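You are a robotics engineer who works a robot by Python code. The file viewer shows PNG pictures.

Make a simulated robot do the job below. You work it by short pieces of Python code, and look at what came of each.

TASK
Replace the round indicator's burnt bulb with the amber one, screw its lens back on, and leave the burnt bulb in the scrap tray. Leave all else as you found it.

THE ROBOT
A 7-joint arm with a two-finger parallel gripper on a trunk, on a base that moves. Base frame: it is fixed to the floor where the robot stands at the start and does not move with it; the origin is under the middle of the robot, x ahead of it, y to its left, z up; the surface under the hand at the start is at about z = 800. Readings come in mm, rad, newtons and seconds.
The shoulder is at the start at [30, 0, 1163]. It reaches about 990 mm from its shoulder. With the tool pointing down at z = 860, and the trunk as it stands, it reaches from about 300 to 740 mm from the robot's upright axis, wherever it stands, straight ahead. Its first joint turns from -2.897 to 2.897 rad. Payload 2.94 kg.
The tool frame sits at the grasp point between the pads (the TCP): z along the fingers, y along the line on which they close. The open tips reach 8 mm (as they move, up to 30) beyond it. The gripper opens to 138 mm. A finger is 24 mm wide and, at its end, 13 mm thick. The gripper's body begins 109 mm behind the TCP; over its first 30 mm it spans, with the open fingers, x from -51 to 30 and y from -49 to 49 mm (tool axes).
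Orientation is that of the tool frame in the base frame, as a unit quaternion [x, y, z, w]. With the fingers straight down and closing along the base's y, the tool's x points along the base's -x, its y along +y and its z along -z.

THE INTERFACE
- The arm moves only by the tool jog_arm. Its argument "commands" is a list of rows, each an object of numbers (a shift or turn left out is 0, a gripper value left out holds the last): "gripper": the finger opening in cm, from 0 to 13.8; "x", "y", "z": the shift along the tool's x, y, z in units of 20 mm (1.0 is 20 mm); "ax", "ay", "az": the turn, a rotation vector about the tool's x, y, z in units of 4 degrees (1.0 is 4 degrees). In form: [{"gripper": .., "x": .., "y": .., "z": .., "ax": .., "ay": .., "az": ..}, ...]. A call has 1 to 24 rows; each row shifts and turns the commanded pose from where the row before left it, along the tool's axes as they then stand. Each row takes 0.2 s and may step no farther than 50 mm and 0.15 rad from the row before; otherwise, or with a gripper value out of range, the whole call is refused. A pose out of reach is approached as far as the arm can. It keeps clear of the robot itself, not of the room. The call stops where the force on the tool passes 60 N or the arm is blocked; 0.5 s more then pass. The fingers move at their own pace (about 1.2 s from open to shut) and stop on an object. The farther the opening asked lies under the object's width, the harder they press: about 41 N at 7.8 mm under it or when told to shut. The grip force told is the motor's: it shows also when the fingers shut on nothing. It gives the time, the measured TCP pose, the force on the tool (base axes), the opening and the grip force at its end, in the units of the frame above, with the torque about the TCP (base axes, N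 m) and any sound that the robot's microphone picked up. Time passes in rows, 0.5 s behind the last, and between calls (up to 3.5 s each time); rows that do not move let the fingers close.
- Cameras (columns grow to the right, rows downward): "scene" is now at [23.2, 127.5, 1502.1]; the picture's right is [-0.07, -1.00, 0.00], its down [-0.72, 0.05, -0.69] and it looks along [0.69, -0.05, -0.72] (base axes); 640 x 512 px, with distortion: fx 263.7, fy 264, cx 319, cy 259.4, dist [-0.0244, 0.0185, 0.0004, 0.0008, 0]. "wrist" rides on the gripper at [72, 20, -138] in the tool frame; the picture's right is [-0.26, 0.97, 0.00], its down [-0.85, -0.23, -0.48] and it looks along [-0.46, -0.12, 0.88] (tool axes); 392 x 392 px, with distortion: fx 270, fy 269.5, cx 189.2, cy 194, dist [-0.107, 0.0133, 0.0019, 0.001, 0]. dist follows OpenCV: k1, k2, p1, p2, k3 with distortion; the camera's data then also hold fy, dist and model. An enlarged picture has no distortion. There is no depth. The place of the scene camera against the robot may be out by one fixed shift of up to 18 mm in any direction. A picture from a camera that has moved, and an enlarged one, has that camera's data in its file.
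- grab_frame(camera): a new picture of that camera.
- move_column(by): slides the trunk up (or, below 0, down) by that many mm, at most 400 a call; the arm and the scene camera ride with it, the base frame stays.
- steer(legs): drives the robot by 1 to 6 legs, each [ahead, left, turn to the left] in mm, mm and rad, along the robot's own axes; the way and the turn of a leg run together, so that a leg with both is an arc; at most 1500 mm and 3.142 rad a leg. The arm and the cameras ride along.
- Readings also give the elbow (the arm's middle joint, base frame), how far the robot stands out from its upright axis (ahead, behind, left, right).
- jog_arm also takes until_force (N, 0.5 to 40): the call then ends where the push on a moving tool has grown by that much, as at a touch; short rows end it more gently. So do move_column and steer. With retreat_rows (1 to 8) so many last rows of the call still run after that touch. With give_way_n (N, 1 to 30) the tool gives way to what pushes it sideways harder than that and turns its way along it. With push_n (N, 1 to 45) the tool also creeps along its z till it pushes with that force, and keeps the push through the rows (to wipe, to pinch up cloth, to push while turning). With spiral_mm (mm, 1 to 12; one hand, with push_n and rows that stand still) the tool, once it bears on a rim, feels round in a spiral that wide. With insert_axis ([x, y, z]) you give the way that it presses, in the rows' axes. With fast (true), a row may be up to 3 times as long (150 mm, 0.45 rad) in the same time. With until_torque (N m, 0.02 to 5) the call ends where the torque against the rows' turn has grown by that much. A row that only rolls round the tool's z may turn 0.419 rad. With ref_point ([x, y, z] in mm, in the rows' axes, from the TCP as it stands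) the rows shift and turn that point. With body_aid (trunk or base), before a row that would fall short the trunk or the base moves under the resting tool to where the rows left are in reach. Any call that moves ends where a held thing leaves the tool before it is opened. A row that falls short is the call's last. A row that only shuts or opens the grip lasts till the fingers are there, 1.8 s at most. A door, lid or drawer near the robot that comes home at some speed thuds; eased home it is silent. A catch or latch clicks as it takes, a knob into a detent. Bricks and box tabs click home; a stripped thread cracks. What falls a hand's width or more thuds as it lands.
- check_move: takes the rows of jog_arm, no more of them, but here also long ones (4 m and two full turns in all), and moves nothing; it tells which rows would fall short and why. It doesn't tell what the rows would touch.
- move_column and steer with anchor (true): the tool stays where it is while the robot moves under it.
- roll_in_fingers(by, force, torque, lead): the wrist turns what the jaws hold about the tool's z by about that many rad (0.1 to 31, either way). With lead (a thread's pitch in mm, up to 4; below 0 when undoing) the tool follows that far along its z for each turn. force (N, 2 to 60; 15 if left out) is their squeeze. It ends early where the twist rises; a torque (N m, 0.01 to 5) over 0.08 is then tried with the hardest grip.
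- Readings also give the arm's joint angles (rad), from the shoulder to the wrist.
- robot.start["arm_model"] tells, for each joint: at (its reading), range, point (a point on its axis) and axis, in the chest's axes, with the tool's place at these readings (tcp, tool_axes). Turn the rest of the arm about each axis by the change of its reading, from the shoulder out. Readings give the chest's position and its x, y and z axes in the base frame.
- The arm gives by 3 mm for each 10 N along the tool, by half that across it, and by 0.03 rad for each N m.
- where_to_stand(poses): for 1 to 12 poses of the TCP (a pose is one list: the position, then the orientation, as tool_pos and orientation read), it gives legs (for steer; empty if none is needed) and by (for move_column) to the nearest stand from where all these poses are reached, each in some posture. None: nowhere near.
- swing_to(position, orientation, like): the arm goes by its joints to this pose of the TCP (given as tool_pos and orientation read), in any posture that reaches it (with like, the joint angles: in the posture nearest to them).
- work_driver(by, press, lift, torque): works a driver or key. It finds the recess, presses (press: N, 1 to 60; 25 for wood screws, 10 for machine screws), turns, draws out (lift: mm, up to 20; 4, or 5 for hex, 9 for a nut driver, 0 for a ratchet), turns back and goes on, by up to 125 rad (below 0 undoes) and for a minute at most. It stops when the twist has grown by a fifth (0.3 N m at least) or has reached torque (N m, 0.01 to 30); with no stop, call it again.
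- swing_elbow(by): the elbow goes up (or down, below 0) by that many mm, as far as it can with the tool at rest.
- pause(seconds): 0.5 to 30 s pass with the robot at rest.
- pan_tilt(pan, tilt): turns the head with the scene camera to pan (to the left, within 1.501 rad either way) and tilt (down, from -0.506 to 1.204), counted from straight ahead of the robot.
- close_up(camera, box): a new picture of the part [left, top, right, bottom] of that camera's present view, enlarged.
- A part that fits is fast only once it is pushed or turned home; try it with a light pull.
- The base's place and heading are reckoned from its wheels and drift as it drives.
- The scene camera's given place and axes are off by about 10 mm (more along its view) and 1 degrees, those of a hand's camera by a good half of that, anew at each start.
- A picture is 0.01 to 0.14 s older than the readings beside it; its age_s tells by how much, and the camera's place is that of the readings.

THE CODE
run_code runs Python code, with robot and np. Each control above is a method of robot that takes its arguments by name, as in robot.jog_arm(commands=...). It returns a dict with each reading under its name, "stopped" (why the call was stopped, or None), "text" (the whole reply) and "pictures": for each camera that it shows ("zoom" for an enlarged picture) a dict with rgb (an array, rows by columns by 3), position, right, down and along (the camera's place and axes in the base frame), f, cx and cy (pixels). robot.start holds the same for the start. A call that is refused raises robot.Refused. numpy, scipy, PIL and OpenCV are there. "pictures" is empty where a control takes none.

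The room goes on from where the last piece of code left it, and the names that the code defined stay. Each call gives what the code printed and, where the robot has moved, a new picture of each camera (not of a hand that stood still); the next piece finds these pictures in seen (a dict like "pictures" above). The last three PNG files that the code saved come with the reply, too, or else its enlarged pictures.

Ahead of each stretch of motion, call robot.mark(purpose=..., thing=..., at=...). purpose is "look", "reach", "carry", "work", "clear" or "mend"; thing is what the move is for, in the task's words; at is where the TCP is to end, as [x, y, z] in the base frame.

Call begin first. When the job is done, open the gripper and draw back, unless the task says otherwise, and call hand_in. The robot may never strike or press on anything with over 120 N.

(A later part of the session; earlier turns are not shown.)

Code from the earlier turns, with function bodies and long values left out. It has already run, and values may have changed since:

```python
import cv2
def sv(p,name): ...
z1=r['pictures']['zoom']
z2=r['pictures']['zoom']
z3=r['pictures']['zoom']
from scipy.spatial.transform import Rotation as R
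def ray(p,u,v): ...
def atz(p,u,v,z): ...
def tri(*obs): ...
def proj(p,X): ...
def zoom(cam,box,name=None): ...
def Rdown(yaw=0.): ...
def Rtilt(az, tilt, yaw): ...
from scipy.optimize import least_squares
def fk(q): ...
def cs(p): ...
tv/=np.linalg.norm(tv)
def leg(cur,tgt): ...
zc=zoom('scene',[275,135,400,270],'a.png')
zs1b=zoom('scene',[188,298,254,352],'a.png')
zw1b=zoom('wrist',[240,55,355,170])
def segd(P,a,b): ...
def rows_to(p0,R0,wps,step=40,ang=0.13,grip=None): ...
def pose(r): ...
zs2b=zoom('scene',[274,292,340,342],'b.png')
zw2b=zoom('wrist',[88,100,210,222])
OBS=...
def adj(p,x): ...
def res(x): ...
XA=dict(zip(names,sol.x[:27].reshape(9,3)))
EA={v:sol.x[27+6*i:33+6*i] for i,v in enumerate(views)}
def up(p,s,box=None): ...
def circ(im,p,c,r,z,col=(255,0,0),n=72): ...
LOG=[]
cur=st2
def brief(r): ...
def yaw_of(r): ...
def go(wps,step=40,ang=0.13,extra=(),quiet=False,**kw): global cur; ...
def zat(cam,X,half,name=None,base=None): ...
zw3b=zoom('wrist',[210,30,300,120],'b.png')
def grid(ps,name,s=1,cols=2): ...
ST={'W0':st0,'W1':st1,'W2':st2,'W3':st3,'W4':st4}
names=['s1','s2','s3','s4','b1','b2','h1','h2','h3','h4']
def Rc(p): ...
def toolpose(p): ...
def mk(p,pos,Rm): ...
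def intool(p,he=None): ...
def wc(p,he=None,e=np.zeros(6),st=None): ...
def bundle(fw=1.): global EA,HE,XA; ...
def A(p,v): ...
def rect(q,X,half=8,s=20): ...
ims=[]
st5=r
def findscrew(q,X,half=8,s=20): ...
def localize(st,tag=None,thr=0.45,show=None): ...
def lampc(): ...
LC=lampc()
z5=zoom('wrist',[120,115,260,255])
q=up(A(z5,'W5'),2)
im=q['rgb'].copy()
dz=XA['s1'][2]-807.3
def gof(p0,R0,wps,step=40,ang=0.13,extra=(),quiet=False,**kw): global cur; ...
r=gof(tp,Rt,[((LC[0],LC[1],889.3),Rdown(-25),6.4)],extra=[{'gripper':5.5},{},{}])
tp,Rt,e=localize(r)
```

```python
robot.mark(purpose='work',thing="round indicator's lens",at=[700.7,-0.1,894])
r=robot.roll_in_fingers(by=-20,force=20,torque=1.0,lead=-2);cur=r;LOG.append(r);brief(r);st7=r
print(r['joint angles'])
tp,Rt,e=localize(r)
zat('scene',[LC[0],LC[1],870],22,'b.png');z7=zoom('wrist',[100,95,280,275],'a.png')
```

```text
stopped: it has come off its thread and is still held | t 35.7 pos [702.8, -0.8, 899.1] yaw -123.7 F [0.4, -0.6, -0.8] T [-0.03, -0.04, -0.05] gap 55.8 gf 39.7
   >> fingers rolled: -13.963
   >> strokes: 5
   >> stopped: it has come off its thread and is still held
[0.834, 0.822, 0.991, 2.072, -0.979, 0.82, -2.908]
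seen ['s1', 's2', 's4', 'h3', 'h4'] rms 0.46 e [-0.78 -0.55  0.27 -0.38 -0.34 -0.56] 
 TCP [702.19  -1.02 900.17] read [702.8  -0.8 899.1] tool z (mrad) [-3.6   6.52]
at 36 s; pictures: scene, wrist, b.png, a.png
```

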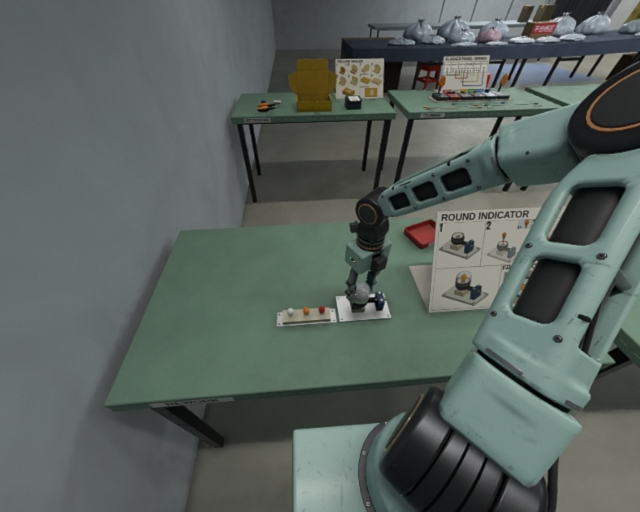

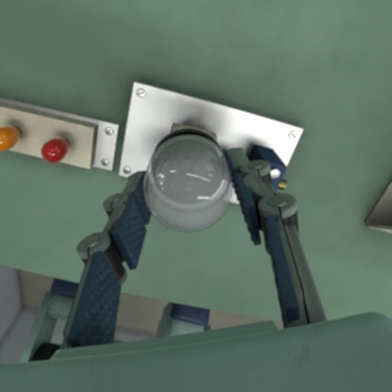

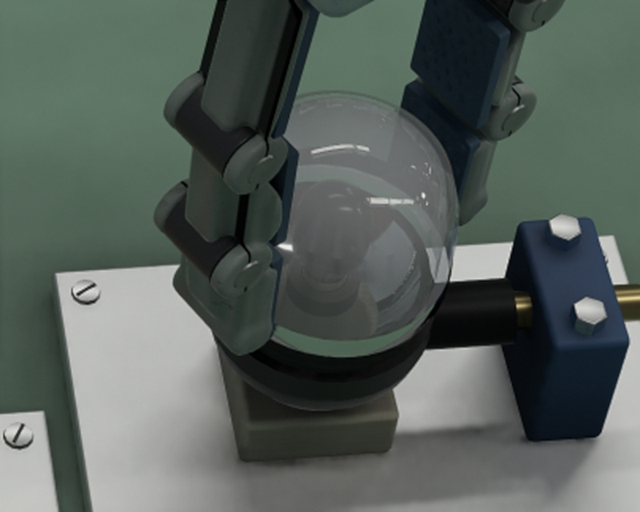

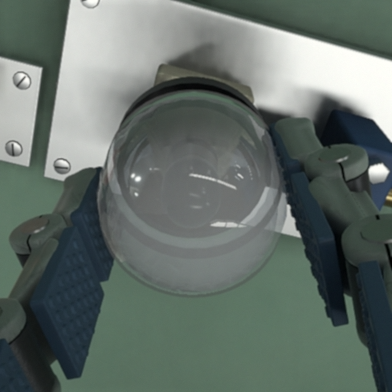

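```python
tp,Rt,e=localize(st7,'W7');bundle();LC=lampc();print('LC',LC)
tp,Rt,e=localize(st7)
q=up(intool(z7),2);im=q['rgb'].copy()
for z,rr,col in((34,29,(255,0,0)),(13,29,(0,0,255)),(-3,23,(255,255,0))):circ(im,q,(0,0),rr,z,col,48)
zs7=zat('scene',[LC[0],LC[1],870],22)
print({k:v for k,v in zs7.items() if k!='rgb'})
def slocal(p,ns):
    obs={}
    for n in ns:
        uv,sc,_=findscrew(adj(p,EA['S2']),XA[n],half=12);obs[n]=uv
    f=lambda e:np.r_[np.concatenate([(proj(adj(p,EA['S2']+e),XA[n])-uv)/.7 for n,uv in obs.items()]),e/[2,2,1,3,3,6]]
    s=least_squares(f,np.zeros(6));print('scene e',s.x,np.abs(s.fun).max());return adj(p,EA['S2']+s.x)
q2=up(slocal(zs7,['s2','h4']),2,(130,50,522,442));im2=q2['rgb'].copy()
for z,rr,col in((855,29,(255,0,0)),(866,29,(0,255,0)),(903,23,(255,255,0))):circ(im2,q2,LC,rr,z,col,48)
grid([im,im2],'a.png')
zs7t=zoom('scene',[325,200,475,330],'b.png')
```

```text
seen ['s1', 's2', 's4', 'h3', 'h4'] rms 0.46 e [-0.78 -0.55  0.27 -0.38 -0.34 -0.56] 
 TCP [702.19  -1.02 900.17] read [702.8  -0.8 899.1] tool z (mrad) [-3.6   6.52]
rms 0.4566334002825088 HE [ 3.03  2.09 -4.45  7.92  3.15 -0.99] sd [0.52 0.28 0.96 1.17 1.61 1.61] fing [12.75 13.79 35.19 11.88 -0.26 26.35  7.73] [80.2, 138]
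s1 [645.    29.54 806.25] [0.26 0.27 1.04]
s2 [711.34  62.55 806.26] [0.3  0.29 1.04]
s3 [707.01 -95.03 806.24] [0.33 0.39 1.05]
s4 [773.39 -62.   806.25] [0.37 0.4  1.05]
b1 [719.1  -64.77 853.85] [0.33 0.38 1.09]
b2 [742.35 -53.08 853.88] [0.37 0.37 1.09]
h1 [564.45 193.95 802.22] [0.44 0.43 1.04]
h2 [593.14 208.21 802.22] [0.45 0.44 1.05]
h3 [635.67  50.6  802.23] [0.27 0.27 1.04]
h4 [664.32  64.84 802.22] [0.28 0.28 1.04]
S0 [-12.36   5.8  -13.25  -7.34   8.99  -0.57]
W0 [ 2.14  1.17  0.   -0.02 -0.04  1.65]
S1 [-17.28   3.83 -14.93  -3.12   5.13   4.4 ]
W1 [-0.22  2.19  0.34  0.13 -0.28  3.33]
S2 [-17.25  -0.82 -17.06  -4.1    1.46  -1.99]
W2 [ 0.04 -0.37  0.19 -0.87 -0.25 -0.26]
W3 [-0.11  0.12 -0.01  0.18  0.19  0.07]
W4 [-0.03  0.36 -0.71  0.19  0.09  0.29]
W5 [ 0.21  0.09  0.06  0.08 -0.1  -0.18]
W7 [-0.1  -0.23  0.14 -0.27 -0.11 -0.28]
LC [701.14  -0.09 806.25]
seen ['s1', 's2', 's4', 'h3', 'h4'] rms 0.19 e [-0.09 -0.23  0.19 -0.14 -0.17 -0.28] 
 TCP [702.87  -0.71 900.09] read [702.8  -0.8 899.1] tool z (mrad) [-3.77  6.76]
{'position': array([ 255. ,  -56.9, 1502.4]), 'right': array([ 0.37, -0.93,  0.  ]), 'down': array([-0.67, -0.27, -0.69]), 'along': array([ 0.65,  0.26, -0.72]), 'f': 3063.2, 'cx': -139.7, 'cy': -146.3, 'age_s': 0.093}
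scene e [-0.26 -0.24  0.04 -0.4  -0.17  1.87] 0.37851769415624403
at 36 s; pictures: a.png, b.png
```

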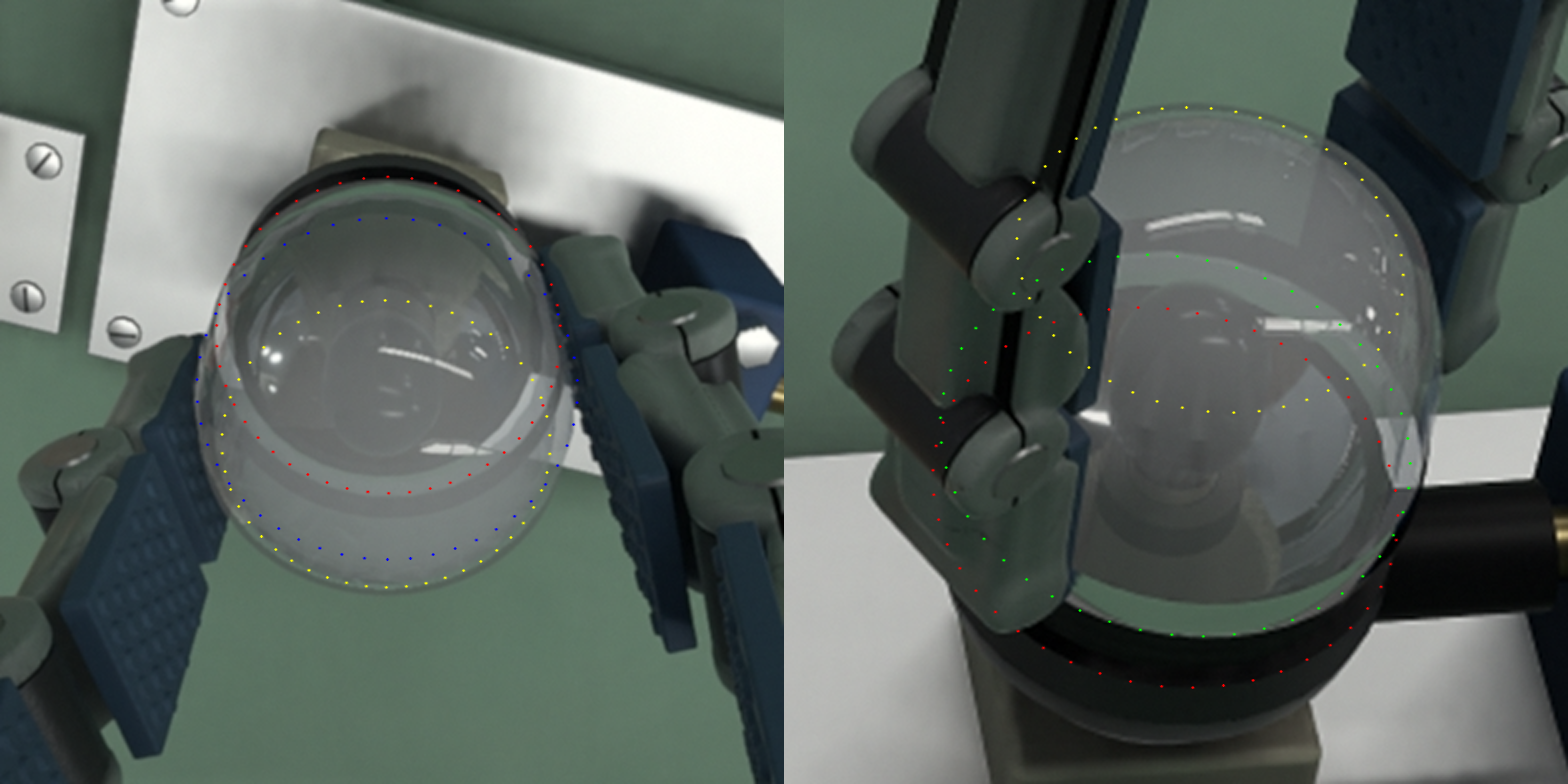

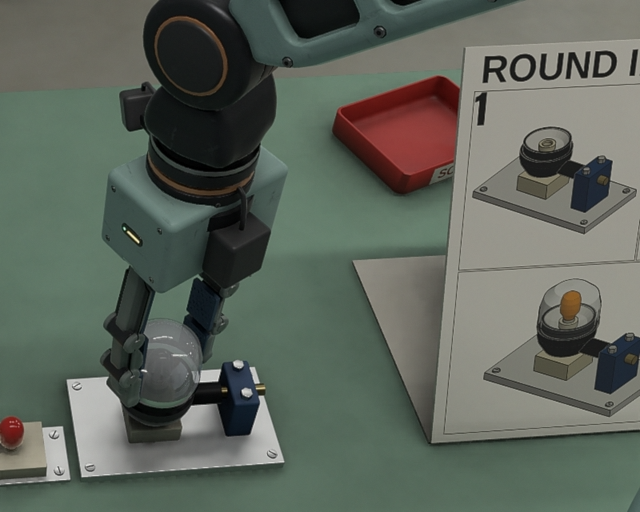

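```python
PARK=np.array([772.,97.])
robot.mark(purpose='carry',thing="round indicator's lens",at=[772,97,832])
tp,Rt,e=localize(cur)
wps=[((LC[0]+.7,LC[1],915),Rdown(236)),((LC[0]+1,LC[1]+1,942),Rdown(230)),((716,21,950),Rdown(216)),((745,60,938),Rdown(202)),((766,89,900),Rdown(188)),((772,97,862),Rdown(176)),((772,97,841),Rdown(176))]
print(robot.check_move(commands=rows_to(tp,Rt,wps))['text'])
r=gof(tp,Rt,wps)
r=go([((772,97,827),Rdown(176))],step=3,until_force=3)
print(r['joint angles'],r['elbow'])
zat('scene',[772,97,815],22,'b.png');zp=zoom('wrist',[100,95,280,275],'a.png')
```

```text
seen ['s1', 's2', 's4', 'h3', 'h4'] rms 0.19 e [-0.09 -0.23  0.19 -0.14 -0.17 -0.28] 
 TCP [702.87  -0.71 900.09] read [702.8  -0.8 899.1] tool z (mrad) [-3.77  6.76]
every row is in reach
stopped: None | t 38.4 pos [771.7, 98.0, 839.8] yaw 176.2 F [-0.5, 0.3, 0.2] T [0.02, -0.02, -0.02] gap 55.8 gf 40.4
   >> joints allow a turn about the tool's z of: [6.283, -1.222]
stopped: stopped in row 5: the force on the tool changed by as much as was asked; the commanded pose now lies on the row's line, as far along as the tool got | t 39.9 pos [771.1, 97.0, 831.3] yaw 176.1 F [-0.2, 0.8, 0.4] T [0.01, 0.0, 0.0] gap 55.8 gf 40.0
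   >> joints allow a turn about the tool's z of: [6.283, -1.222]
   >> stopped in row 5: the force on the tool changed by as much as was asked; the commanded pose now lies on the row's line, as far along as the tool got
[0.391, 0.998, 0.66, 1.662, -0.819, 0.777, -1.963] [633.4, -129.5, 1336.3]
at 40 s; pictures: scene, wrist, b.png, a.png
```

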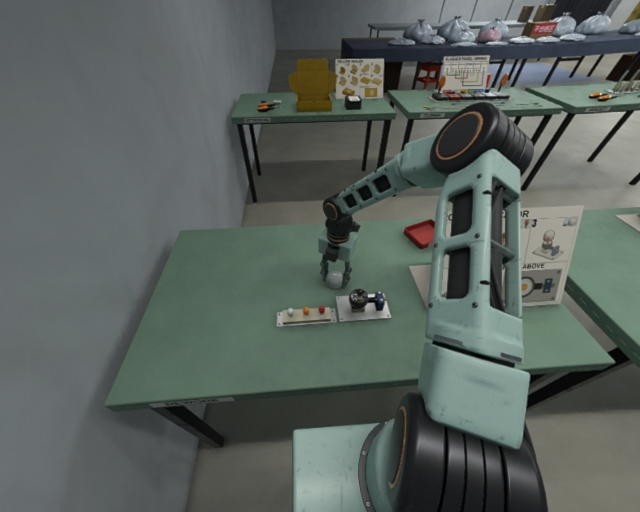

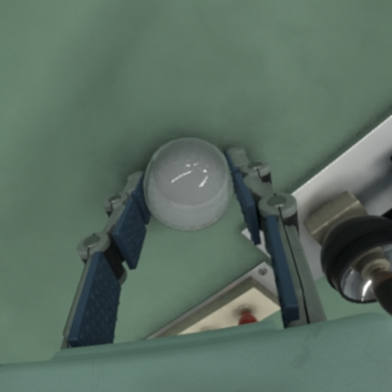

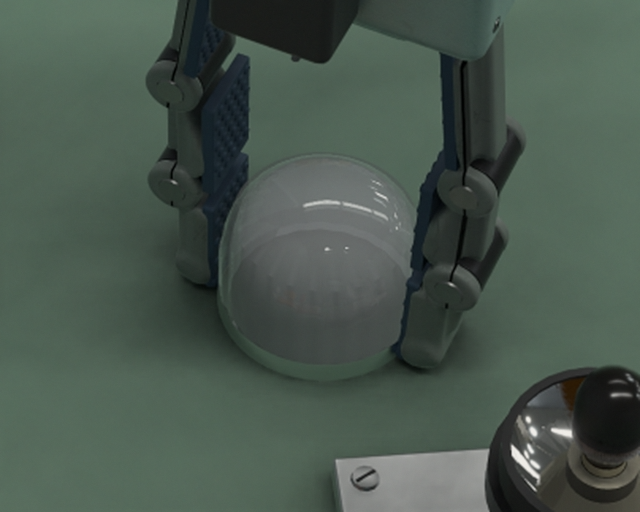

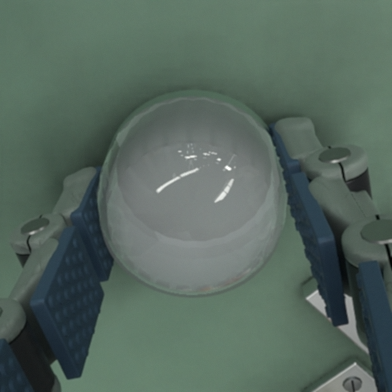

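```python
st8=cur
zs8=zat('scene',[LC[0],LC[1],845],22,'a.png')
zw8=zoom('wrist',[292,200,392,320],'b.png')
zs8b=zat('scene',[615,130,825],24,'c.png')
```

```text
at 40 s; pictures: a.png, b.png, c.png
```

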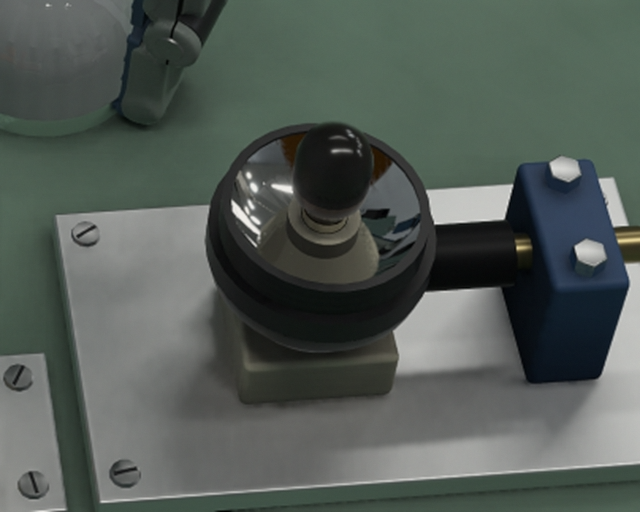

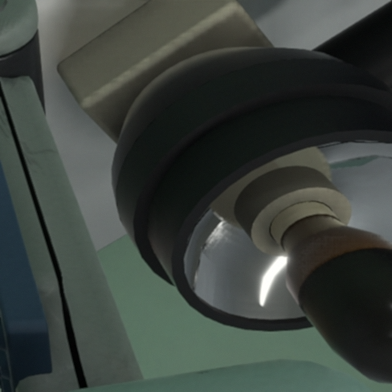

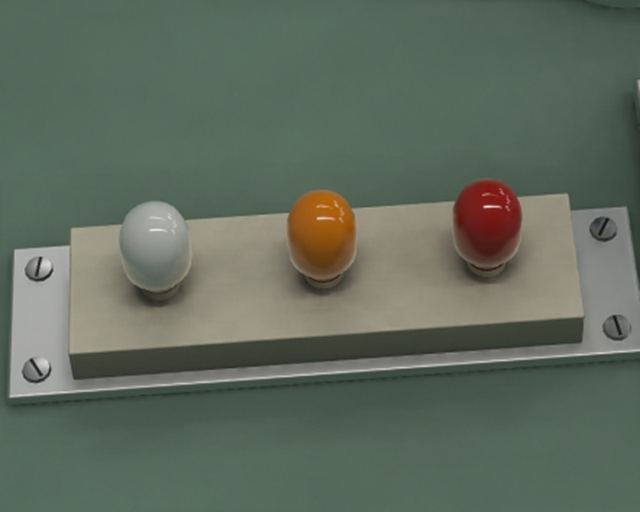

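```python
qs8=slocal(zs8,['s1','s2','h3','h4']);qs8b=slocal(zs8b,['h1','h2','h3','h4'])
qw8=wc(zw8,st=st8)
AMB=tri((A(zs2b,'S2'),312,198),(A(zs1b,'S1'),305,198),(A(zw1b,'W1'),206,236),(A(z3,'W0'),256,146),(A(zw3b,'W3'),473-392,327),(qs8b,322,235.5));print(AMB)
hc=sum(XA[k] for k in('h1','h2','h3','h4'))/4;print('holder centre',hc)
def onaxis(p,u,v,c):
    o,d=ray(p,u,v);s=((np.array(c[:2])-o[:2])@d[:2])/(d[:2]@d[:2]);X=o+s*d;return X
print('burnt centre',onaxis(qs8,333.5,167,LC),'rim',onaxis(qs8,325,207.5,LC),'socket',onaxis(qs8,324.5,216,LC),onaxis(qw8,301,221,LC))
q=up(qs8,3,(190,100,450,360));im=q['rgb'].copy();q2=up(qw8,2);im2=q2['rgb'].copy()
for z,rr,col in((862,26.5,(255,0,0)),(859,9,(0,255,0)),(859,5,(0,255,255)),(873,10,(0,0,255)),(883,9.5,(255,255,0))):
    circ(im,q,LC,rr,z,col,36);circ(im2,q2,LC,rr,z,col,36)
grid([im,im2],'a.png')
ims=[]
for p in(qs8b,A(z1,'S0'),A(z3,'W0'),A(zw3b,'W3')):
    u=proj(p,AMB[0]).astype(int);hh=int(22*p['f']/np.linalg.norm(AMB[0]-p['position']));q=up(p,250/hh,(u[0]-hh,u[1]-hh,u[0]+hh,u[1]+hh));im=q['rgb'].copy()
    for z,rr,col in((815,5,(0,255,255)),(829,10,(0,0,255)),(839,9.5,(255,255,0))):circ(im,q,hc,rr,z,col,24)
    ims.append(im)
grid(ims,'b.png')
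```

```text
scene e [-0.72 -0.13  0.1   0.06 -0.31  0.81] 0.6462633383005466
scene e [-0.57 -0.23  0.35  0.34 -0.17  0.49] 0.3840027118786793
(array([614.64, 129.65, 833.41]), [0.08, 0.29, 0.31, 0.13, 0.22, 0.32])
holder centre [614.4  129.4  802.22]
burnt centre [701.21  -0.67 879.69] rim [701.19  -0.48 862.9 ] socket [701.22  -0.74 859.42] [700.65   0.95 859.39]
at 40 s; pictures: a.png, b.png
```

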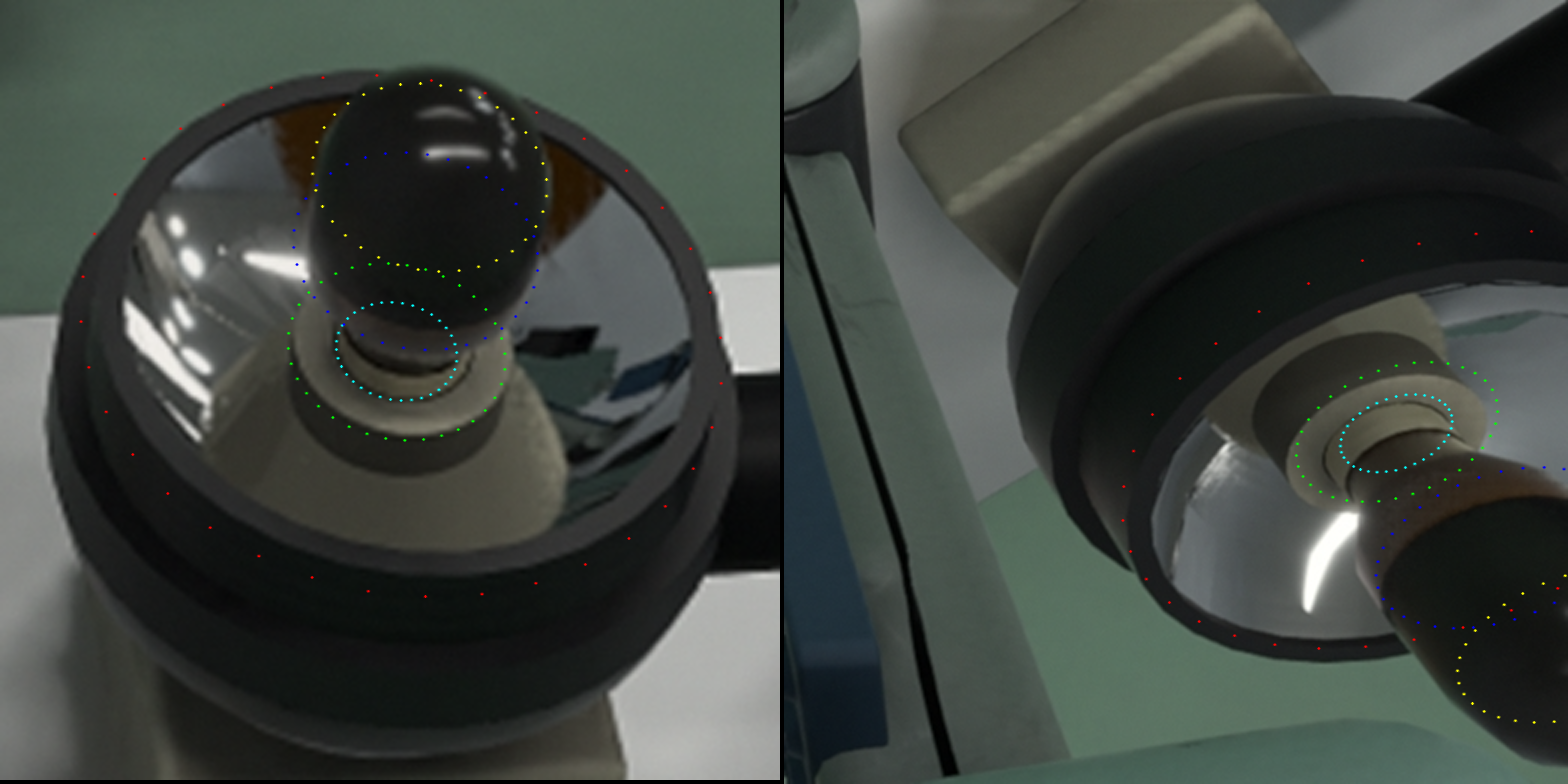

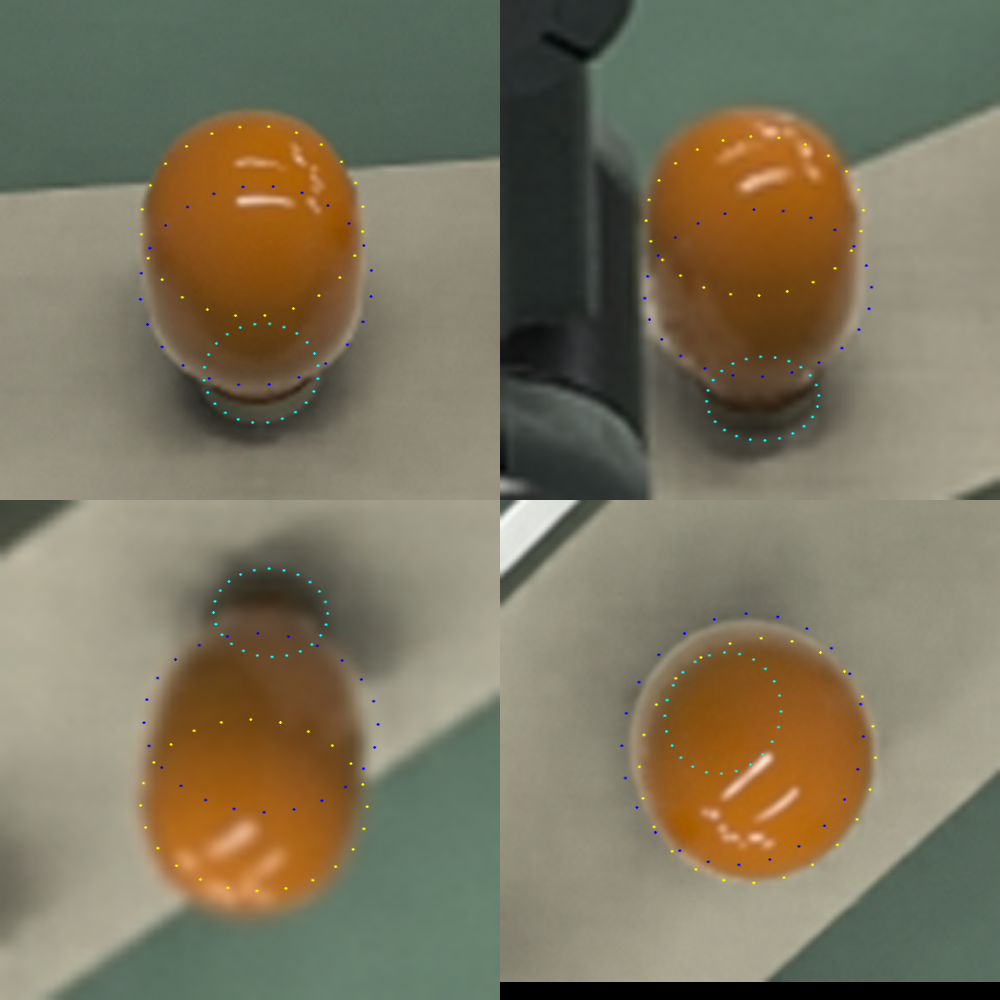

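```python
CP,CR=pose(cur)
def mv(wps,**kw):
    """move along waypoints, tracking the commanded pose"""
    global CP,CR
    r=gof(CP,CR,wps,**kw)
    for w in wps:
        CP=np.array(w[0],float)
        if w[1] is not None:CR=w[1]
    if r['stopped']:CP,CR=pose(r)
    return r
def blend(tp,Rt,g=0.5):
    global CP,CR
    CP=CP+g*(tp-CP);CR=R.from_rotvec(g*(Rt*CR.inv()).as_rotvec())*CR
LENSPOS=pose(st8)[0].copy();print(toolpose(zp)[0])
robot.mark(purpose='clear',thing="round indicator's lens",at=[771,97,890])
r=mv([(CP,None,7.6),((771.1,97,890),Rdown(176),7.6)],step=30)
robot.mark(purpose='reach',thing='burnt bulb',at=[701.1,-0.3,897])
SK=np.array([701.15,-0.3])
r=mv([((757,78,922),Rdown(172),6.0),((730,40,938),Rdown(166),4.5),((706,6,938),Rdown(160),3.8),((SK[0],SK[1],928),None,3.8),((SK[0],SK[1],918),None,3.8),((SK[0],SK[1],907),None,3.8),((SK[0],SK[1],897),None,3.8)],step=30)
st9=r
tp,Rt,e=localize(r,'W9')
zat('scene',[LC[0],LC[1],870],22,'b.png');z9=zoom('wrist',[130,105,250,225])
q=up(A(z9,'W9'),2);im=q['rgb'].copy()
for z,rr,col in((863,25.3,(255,0,0)),(859.4,8.7,(0,255,0)),(883.5,9.3,(255,255,0))):circ(im,q,SK,rr,z,col,36)
grid([im],'a.png',cols=1)
```

```text
[770.29  97.56 832.4 ]
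stopped: None | t 41.4 pos [771.6, 98.6, 891.3] yaw 176.0 F [0.3, -0.6, -0.4] T [-0.01, -0.01, 0.02] gap 76.1 gf 0.1
   >> joints allow a turn about the tool's z of: [6.283, -1.222]
stopped: None | t 43.8 pos [700.8, 0.1, 897.6] yaw 159.6 F [1.0, -0.2, 0.1] T [-0.02, 0.02, -0.01] gap 38.6 gf 0.0
   >> joints allow a turn about the tool's z of: [6.283, -1.571]
seen ['s1', 's2', 's3', 's4', 'h3'] rms 0.66 e [-0.2  -1.62  0.95 -0.5   0.03  1.29] 
 TCP [700.88  -1.04 898.94] read [700.8   0.1 897.6] tool z (mrad) [-6.51 -3.53]
at 44 s; pictures: scene, wrist, b.png, a.png
```

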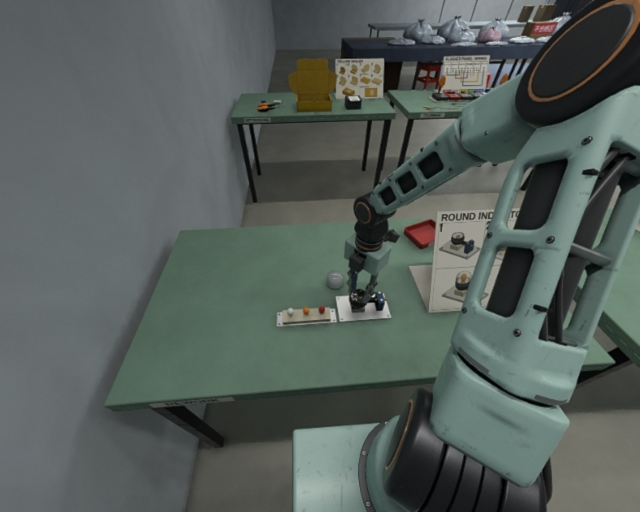

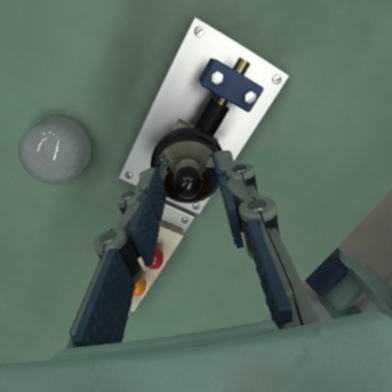

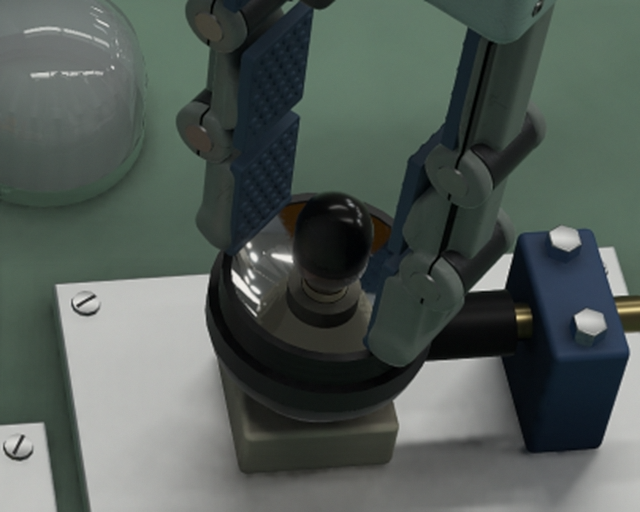

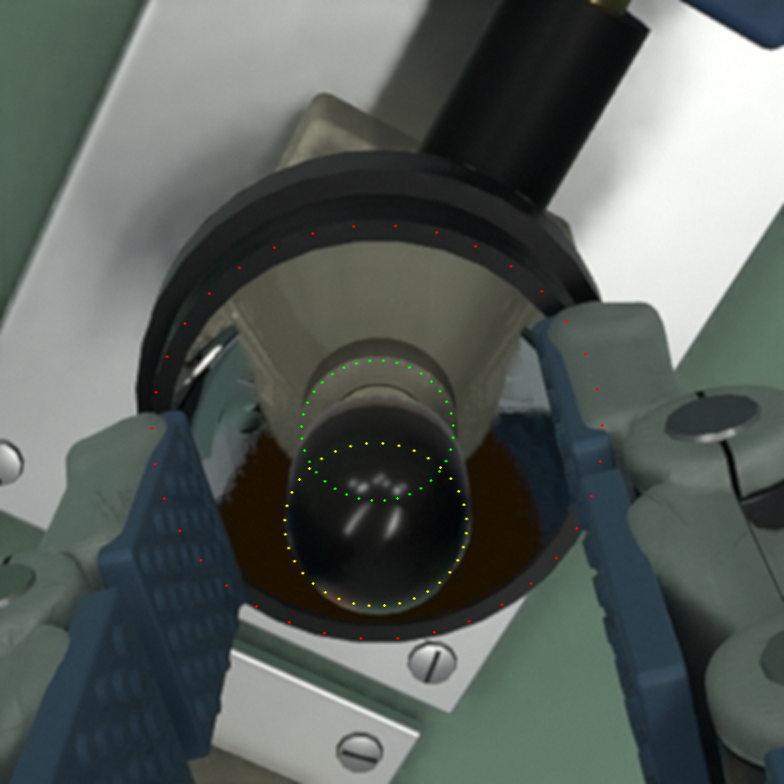

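```python
bundle();LC=lampc();print('LC',LC)
tp,Rt,e=localize(st9);blend(tp,Rt,0.6)
SK=LC[:2]+[0,-0.15]
r=mv([((SK[0],SK[1],897.5),Rdown(160),2.6)],extra=[{'gripper':1.3},{},{}]);st10=r
tp10,Rt10,e=localize(r);z10=zoom('wrist',[145,115,235,205])
zs10=zat('scene',[LC[0],LC[1],870],22)
robot.mark(purpose='work',thing='burnt bulb',at=[float(SK[0]),float(SK[1]),925])
r=mv([((SK[0],SK[1],925),None)],step=3,until_force=16);st11=r
tp,Rt,e=localize(r);z11=zoom('wrist',[145,115,235,205])
zs11=zat('scene',[LC[0],LC[1],870],22)
grid([z10,z11],'a.png');grid([zs10,zs11],'b.png')
```

```text
rms 0.5012339601907198 HE [ 3.47  1.95 -4.95  6.54  2.51 -2.05] sd [0.45 0.27 0.92 1.06 1.41 1.55] fing [12.75 14.13 35.19 11.93 -0.06 26.62  7.76] [80.2, 138]
s1 [645.06  30.01 806.42] [0.21 0.21 0.96]
s2 [711.41  63.08 806.44] [0.23 0.23 0.96]
s3 [707.19 -94.57 806.39] [0.28 0.31 0.96]
s4 [773.54 -61.51 806.42] [0.31 0.31 0.96]
b1 [719.18 -64.31 854.12] [0.29 0.31 1.01]
b2 [742.44 -52.61 854.14] [0.32 0.3  1.01]
h1 [564.3  194.47 802.4 ] [0.4  0.4  0.96]
h2 [593.01 208.78 802.4 ] [0.41 0.41 0.97]
h3 [635.7   51.08 802.4 ] [0.22 0.22 0.96]
h4 [664.35  65.34 802.39] [0.22 0.22 0.96]
S0 [-13.09   5.71 -12.83  -7.1    8.62   0.17]
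W0 [ 1.8   1.03  0.03 -0.11 -0.11  1.76]
S1 [-17.69   3.52 -14.42  -2.69   4.91   5.31]
W1 [-0.21  2.03  0.19  0.06 -0.15  3.34]
S2 [-17.5   -1.18 -16.6   -3.54   1.27  -1.03]
W2 [ 0.08 -0.31  0.31 -0.96 -0.47 -0.22]
W3 [-0.01  0.17 -0.08  0.24  0.09  0.01]
W4 [ 0.11  0.47 -0.87  0.27  0.03  0.04]
W5 [ 0.4   0.25 -0.14  0.19 -0.15 -0.52]
W7 [-0.33  0.19 -0.05  0.03  0.11 -0.5 ]
W9 [-0.24 -0.79  0.63 -0.54  0.15  0.98]
LC [701.25   0.4  806.42]
seen ['s1', 's2', 's3', 's4', 'h3'] rms 0.43 e [-0.23 -0.83  0.67 -0.28  0.06  0.73] 
 TCP [700.86  -0.25 898.67] read [700.8   0.1 897.6] tool z (mrad) [-6.55 -3.31]
stopped: None | t 44.8 pos [701.5, -0.3, 897.9] yaw 160.2 F [0.5, -1.9, 0.0] T [0.03, -0.01, 0.03] gap 18.3 gf 20.0
   >> mean force: [-0.44, -2.28, 0.65]
   >> joints allow a turn about the tool's z of: [6.283, -1.571]
seen ['s1', 's2', 's3', 's4', 'h3'] rms 0.32 e [ 0.24 -0.28  0.14 -0.33 -0.22 -0.87] 
 TCP [701.95  -0.28 898.43] read [701.5  -0.3 897.9] tool z (mrad) [ 3.04 -4.76]
stopped: None | t 47.2 pos [699.8, 1.0, 926.1] yaw 160.2 F [-0.1, 0.3, 0.3] T [-0.01, 0.01, -0.02] gap 18.3 gf 19.9
   >> joints allow a turn about the tool's z of: [6.283, -1.571]
   >> heard: pop
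seen ['s2', 's3', 's4', 'h3'] rms 0.50 e [ 1.18 -0.73  0.42 -0.38 -0.28 -0.79] 
 TCP [701.7    0.08 926.47] read [699.8   1.  926.1] tool z (mrad) [ 1.53 -6.01]
at 47 s; pictures: scene, wrist, a.png, b.png
```

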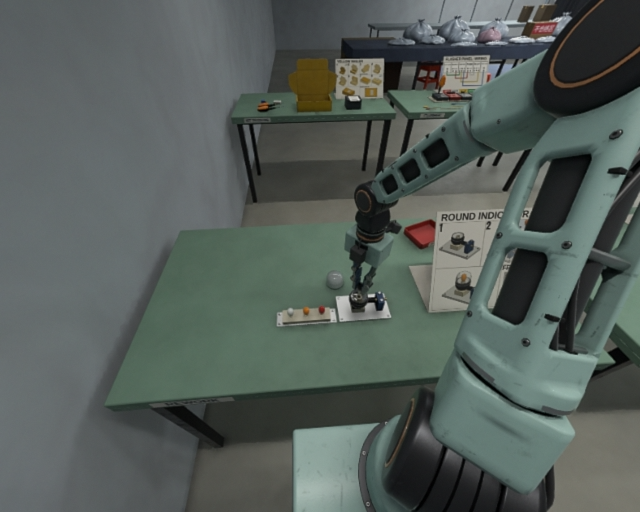

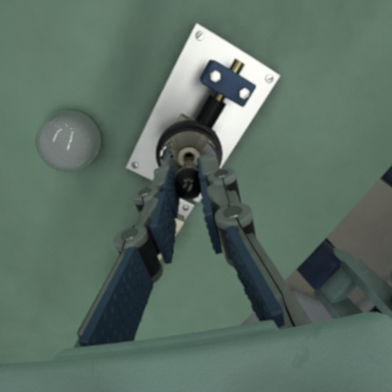

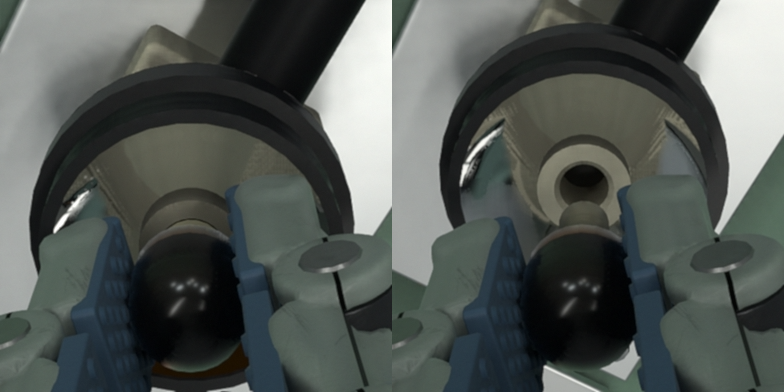

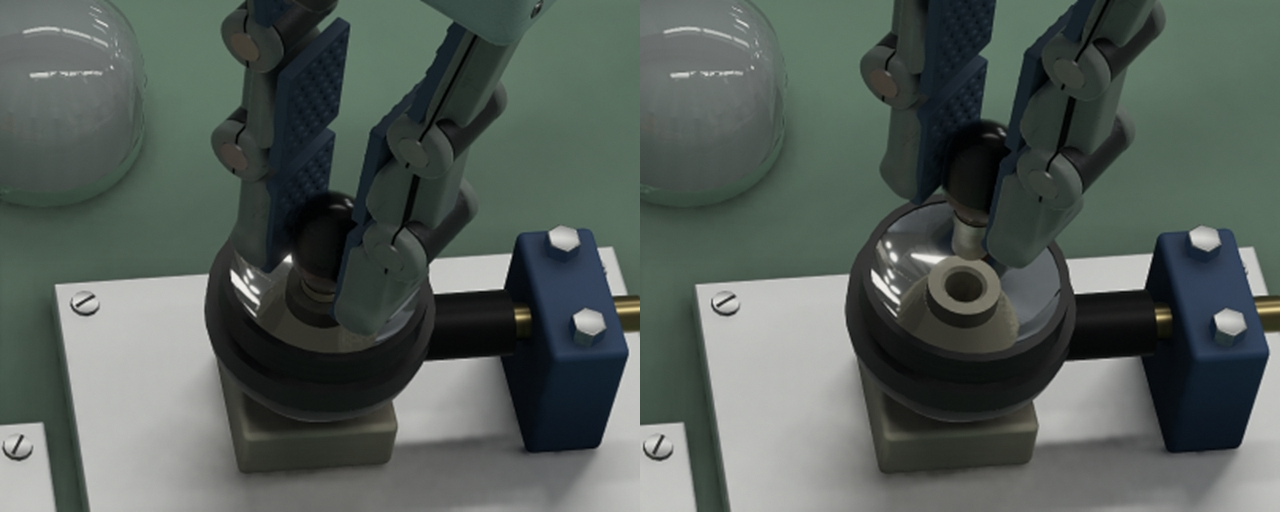

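```python
tp,Rt,e=localize(st11,'W11');tp11,Rt11=tp,Rt
qs11=slocal(zs11,['s2','h4']);qw11=A(z11,'W11')
SOCK=tri((qs11,962.5-640,285),(qw11,584.5-392,185.5));print('socket',SOCK)
TIP=tri((qs11,968-640,247),(qw11,583.5-392,221));print('tip',TIP,Rt.inv().apply(TIP[0]-tp))
zt=zoom('scene',[325,200,475,330],'b.png');qt=slocal(zt,['s1','s3','s2','h3'])
zt2=zoom('scene',[396,205,456,253],'a.png');qt2=mk(zt2,qt['position'],R.from_matrix(Rc(qt)))
q7=slocal(zs7t,['s1','s3','s2','h3']);q0=A(z2,'S0');q1=A(zc,'S1')
print('tray left top',tri((q7,333,111),(q0,62,238)),'far',tri((q7,442,74),(q0,135,188),(q1,100,222)),'near',tri((q7,402,175),(q0,148,275),(q1,115,306)))
print('card top',tri((q7,463,46),(q0,210,106),(q1,115,174)),'base back',tri((q7,352,261),(q0,138,359),(q1,114,390)),'front',tri((q7,431,443),(q0,273,474),(q1,241,486)))
print(cur['joint angles'],cur['elbow'],cur['chest position'])
```

```text
seen ['s2', 's3', 's4', 'h3'] rms 0.50 e [ 1.18 -0.73  0.42 -0.38 -0.28 -0.79] 
 TCP [701.7    0.08 926.47] read [699.8   1.  926.1] tool z (mrad) [ 1.53 -6.01]
scene e [-0.24 -0.27  0.04 -0.45 -0.2   1.79] 0.3786362471271332
socket (array([701.76,  -0.03, 859.05]), [0.36, 0.36])
tip (array([701.23,   0.41, 875.39]), [0.27, 0.27]) [-0.74 -0.41 51.07]
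scene e [-0.19 -0.18 -0.01 -0.2   0.16  0.58] 0.2872801448506022
scene e [-0.22 -0.14 -0.01 -0.2   0.21  0.72] 0.2597638180895144
tray left top (array([1101.79,  -71.43,  831.62]), [0.27, 0.27]) far (array([1220.2 , -168.84,  820.22]), [1.18, 1.52, 0.5]) near (array([1035.58, -147.41,  828.85]), [0.97, 1.41, 1.73])
card top (array([ 898.54, -139.09, 1064.11]), [0.86, 0.45, 0.82]) base back (array([ 933.19, -121.84,  802.85]), [0.35, 0.58, 0.38]) front (array([ 762.2 , -205.91,  805.04]), [0.36, 0.29, 0.61])
[0.639, 0.599, 0.735, 2.068, -0.628, 0.709, -1.836] [542.5, -191.3, 1448.4] [288.4, -182.1, 1163.2]
at 47 s; pictures: b.png, a.png
```

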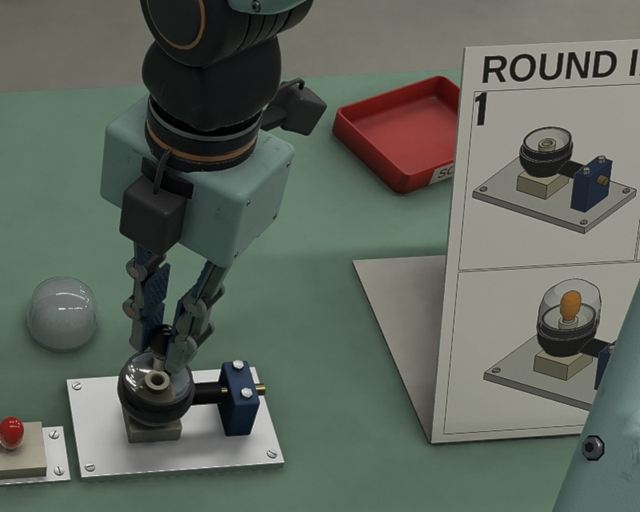

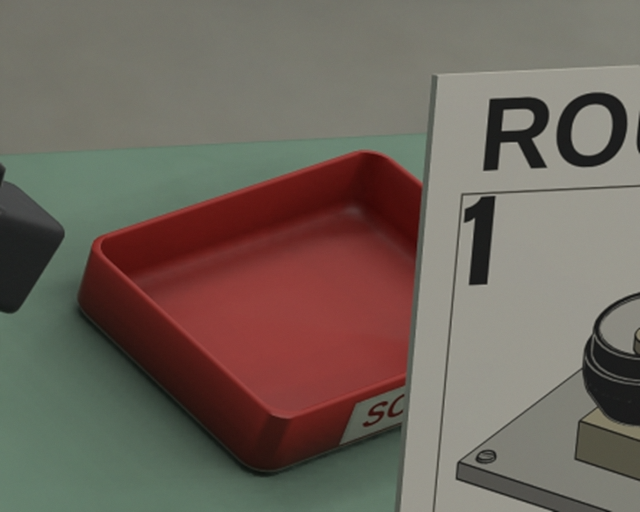

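```python
TC=[atz(qt2,*uv,826) for uv in [(91,240),(372,146),(277,421)]];print(TC,atz(qt2,260,476,799),atz(qt2,76,305,799))
cb=np.array([762,-206,800.]);ct=np.array([899,-139,1066.]);ck=np.array([935,-121,800.])
card=np.array([cb+(ct-cb)*s+tv*u for s in np.linspace(0,1,30) for u in np.linspace(0,420,30)]+[ck+(ct-ck)*s+tv*u for s in np.linspace(0,1,30) for u in np.linspace(0,420,30)])
def poses_of(p0,R0,rows):
    p=np.array(p0,float);Rr=R0;out=[]
    for w in rows:
        p=p+Rr.apply(np.array([w.get(k,0) for k in 'xyz'])*20);Rr=Rr*R.from_rotvec(np.radians(np.array([w.get(k,0) for k in('ax','ay','az')])*4));out.append((p,Rr))
    return out
sh=np.array([315.5,-169,1163])
def clear(p,Rr):
    w=p+Rr.apply([0,0,-272]);D=np.linalg.norm(w-sh);u=(w-sh)/D;upv=np.array([0,0,1])-u*u[2];upv/=np.linalg.norm(upv);rt=np.cross(u,upv)
    x=(361.6**2-351.7**2+D*D)/(2*D);h=np.sqrt(max(0,361.6**2-x*x))
    fa=min(segd(card,sh+u*x+h*(upv*np.cos(a)+rt*np.sin(a)),w) for a in np.radians([0,30,60]))-55
    hand=min(segd(card,w,p+Rr.apply([0,0,-125]))-62,segd(card,p+Rr.apply([0,0,-110]),p+Rr.apply([0,0,40]))-35,np.linalg.norm(card-p-Rr.apply([78,22,-150]),axis=1).min()-30)
    return round(D),round(fa),round(hand)
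u_=np.array([np.cos(np.radians(-43)),np.sin(np.radians(-43)),0]);wall=np.array([1073.5,-110.5,0])
RT=Rtilt(-43,44,137);dT=RT.as_matrix()[:,2]
DROP=wall+u_*64+[0,0,806]-52*dT;print(DROP)
wpsT=[((704,1,945),Rdown(159)),((790,24,965),Rtilt(-43,13,151)),((890,20,960),Rtilt(-43,28,144)),((990,-32,936),Rtilt(-43,41,138)),((1062,-100,895),RT),(DROP+[0,0,14],RT)]
rows=rows_to(CP,CR,wpsT,step=38)
for p,Rr in poses_of(CP,CR,rows):print(p,clear(p,Rr))
print(len(rows),robot.check_move(commands=rows)['text'])
```

```text
[array([1115.06,  -74.34,  826.  ]), array([1213.49, -166.22,  826.  ]), array([1039.02, -150.29,  826.  ])] [1040.08 -151.8   799.  ] [1109.77  -75.9   799.  ]
[1093.89 -129.51  843.41]
[704.   1. 945.] (427, 228, 131)
[732.67   8.67 951.67] (449, 231, 129)
[761.33  16.33 958.33] (471, 234, 130)
[790.  24. 965.] (494, 236, 134)
[823.33  22.67 963.33] (514, 228, 132)
[856.67  21.33 961.67] (534, 219, 114)
[890.  20. 960.] (556, 210, 102)
[915.   7. 954.] (566, 195, 87)
[940.  -6. 948.] (577, 180, 78)
[965. -19. 942.] (589, 164, 76)
[990. -32. 936.] (603, 149, 82)
[1014.    -54.67  922.33] (615, 123, 83)
[1038.    -77.33  908.67] (628, 97, 71)
[1062. -100.  895.] (644, 72, 65)
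[1077.94 -114.76  876.2 ] (657, 52, 64)
[1093.89 -129.51  857.41] (671, 34, 65)
16 every row is in reach
at 47 s; pictures: scene, wrist
```

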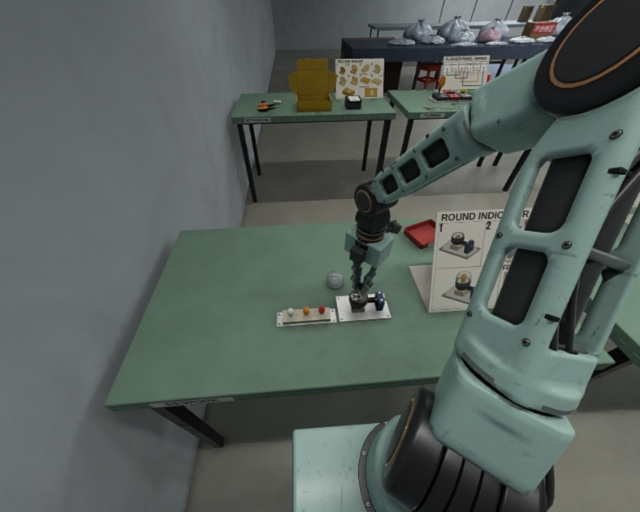

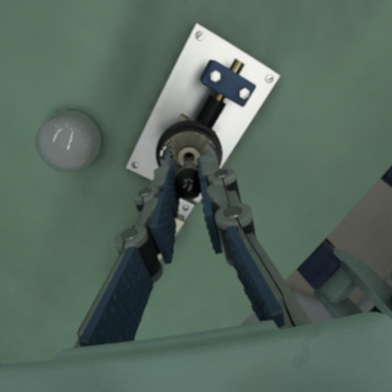

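```python
RT=Rtilt(-48,47,132);dT=RT.as_matrix()[:,2]
DROP=np.array([1120,-152,806])-52*dT;print(DROP,clear(DROP,RT))
wpsT=[((704,1,945),Rdown(159)),((790,26,965),Rtilt(-48,14,150)),((890,26,960),Rtilt(-48,30,141)),((992,-22,932),Rtilt(-48,44,134)),((1058,-86,895),RT),(DROP-dT*8+[0,0,20],RT)]
rows=rows_to(CP,CR,wpsT+[(DROP-[0,0,8],RT)],step=38)
print(np.min([clear(p,Rr) for p,Rr in poses_of(CP,CR,rows)],0))
t_=robot.check_move(commands=rows)['text'];print(t_)
if t_.startswith('every'):
    robot.mark(purpose='carry',thing='burnt bulb',at=[float(v) for v in DROP])
    r=mv(wpsT,step=38);print(r['joint angles'],r['elbow'],r['chest position']);st12=r
    z12=zoom('wrist',[80,50,300,270],'a.png');zs12=zoom('scene',[350,175,480,280],'b.png')
```

```text
[1094.55 -123.74  841.46] (688, 53, 74)
[427  54  72]
every row is in reach
stopped: None | t 50.9 pos [1091.0, -120.0, 866.8] yaw 132.4 F [0.1, -0.3, 0.0] T [0.02, 0.0, 0.04] gap 18.3 gf 19.8
   >> joints allow a turn about the tool's z of: [4.538, -1.571]
[0.216, 1.353, 0.173, 0.789, -1.203, 0.963, -1.34] [663.8, -78.6, 1208.5] [288.4, -181.8, 1165.1]
at 51 s; pictures: scene, wrist, a.png, b.png
```

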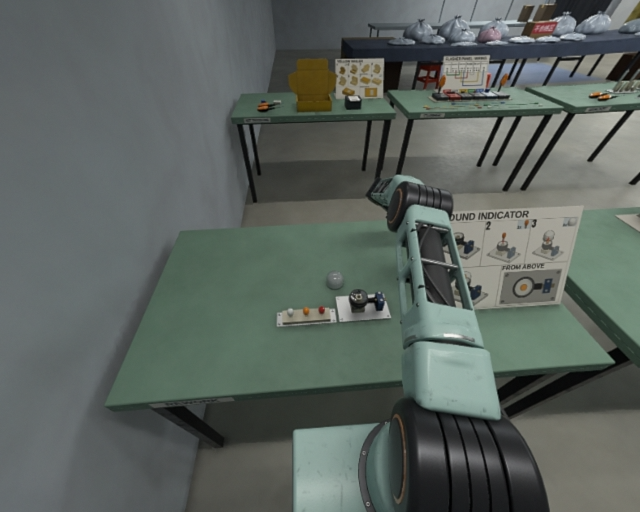

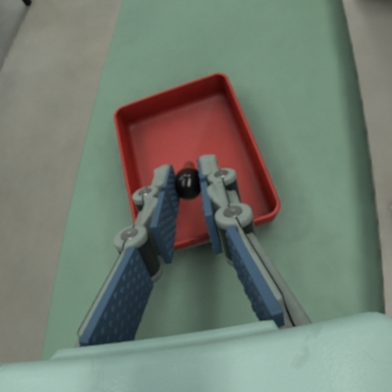

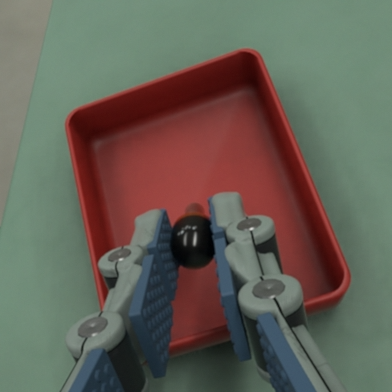

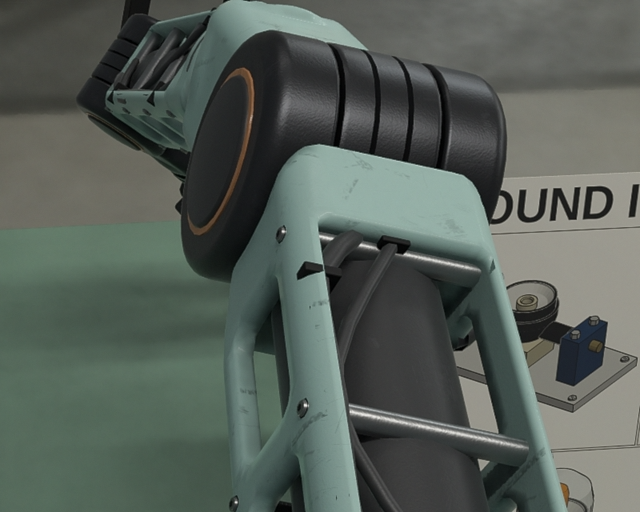

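```python
q12=wc(z12,st=st12)
print(tri((q12,67,116),(qt2,372,146)),tri((q12,348,291),(qt2,277,421)),proj(q12,[1120,-152,802]))
TRAY0=[atz(q12,*uv,826) for uv in[(67,116),(257,50),(348,291)]];print(TRAY0)
r=mv([(DROP+[1.5,-1.5,-1],RT)],step=5,until_force=2.5)
robot.mark(purpose='clear',thing='burnt bulb',at=[1058,-86,895])
r=mv([(CP,None,3.4)],extra=[{}])
z13=zoom('wrist',[80,50,300,270],'a.png')
```

```text
(array([1213.07, -165.76,  825.91]), [0.53, 0.53]) (array([1041.11, -149.76,  823.98]), [0.81, 0.81]) [204.42 224.95]
[array([1212.6 , -165.21,  826.  ]), array([1137.98, -242.74,  826.  ]), array([1041.01, -148.35,  826.  ])]
stopped: None | t 52.5 pos [1096.1, -126.0, 843.0] yaw 132.4 F [0.8, -0.4, 0.1] T [-0.01, 0.01, -0.01] gap 18.3 gf 19.8
   >> joints allow a turn about the tool's z of: [4.538, -1.571]
stopped: None | t 53.2 pos [1096.0, -126.0, 843.1] yaw 132.4 F [0.5, -0.1, -0.1] T [0.0, 0.02, 0.01] gap 34.0 gf 0.1
   >> mean force: [-0.21, 0.32, 0.03]
   >> joints allow a turn about the tool's z of: [4.538, -1.571]
at 53 s; pictures: scene, wrist, a.png
```

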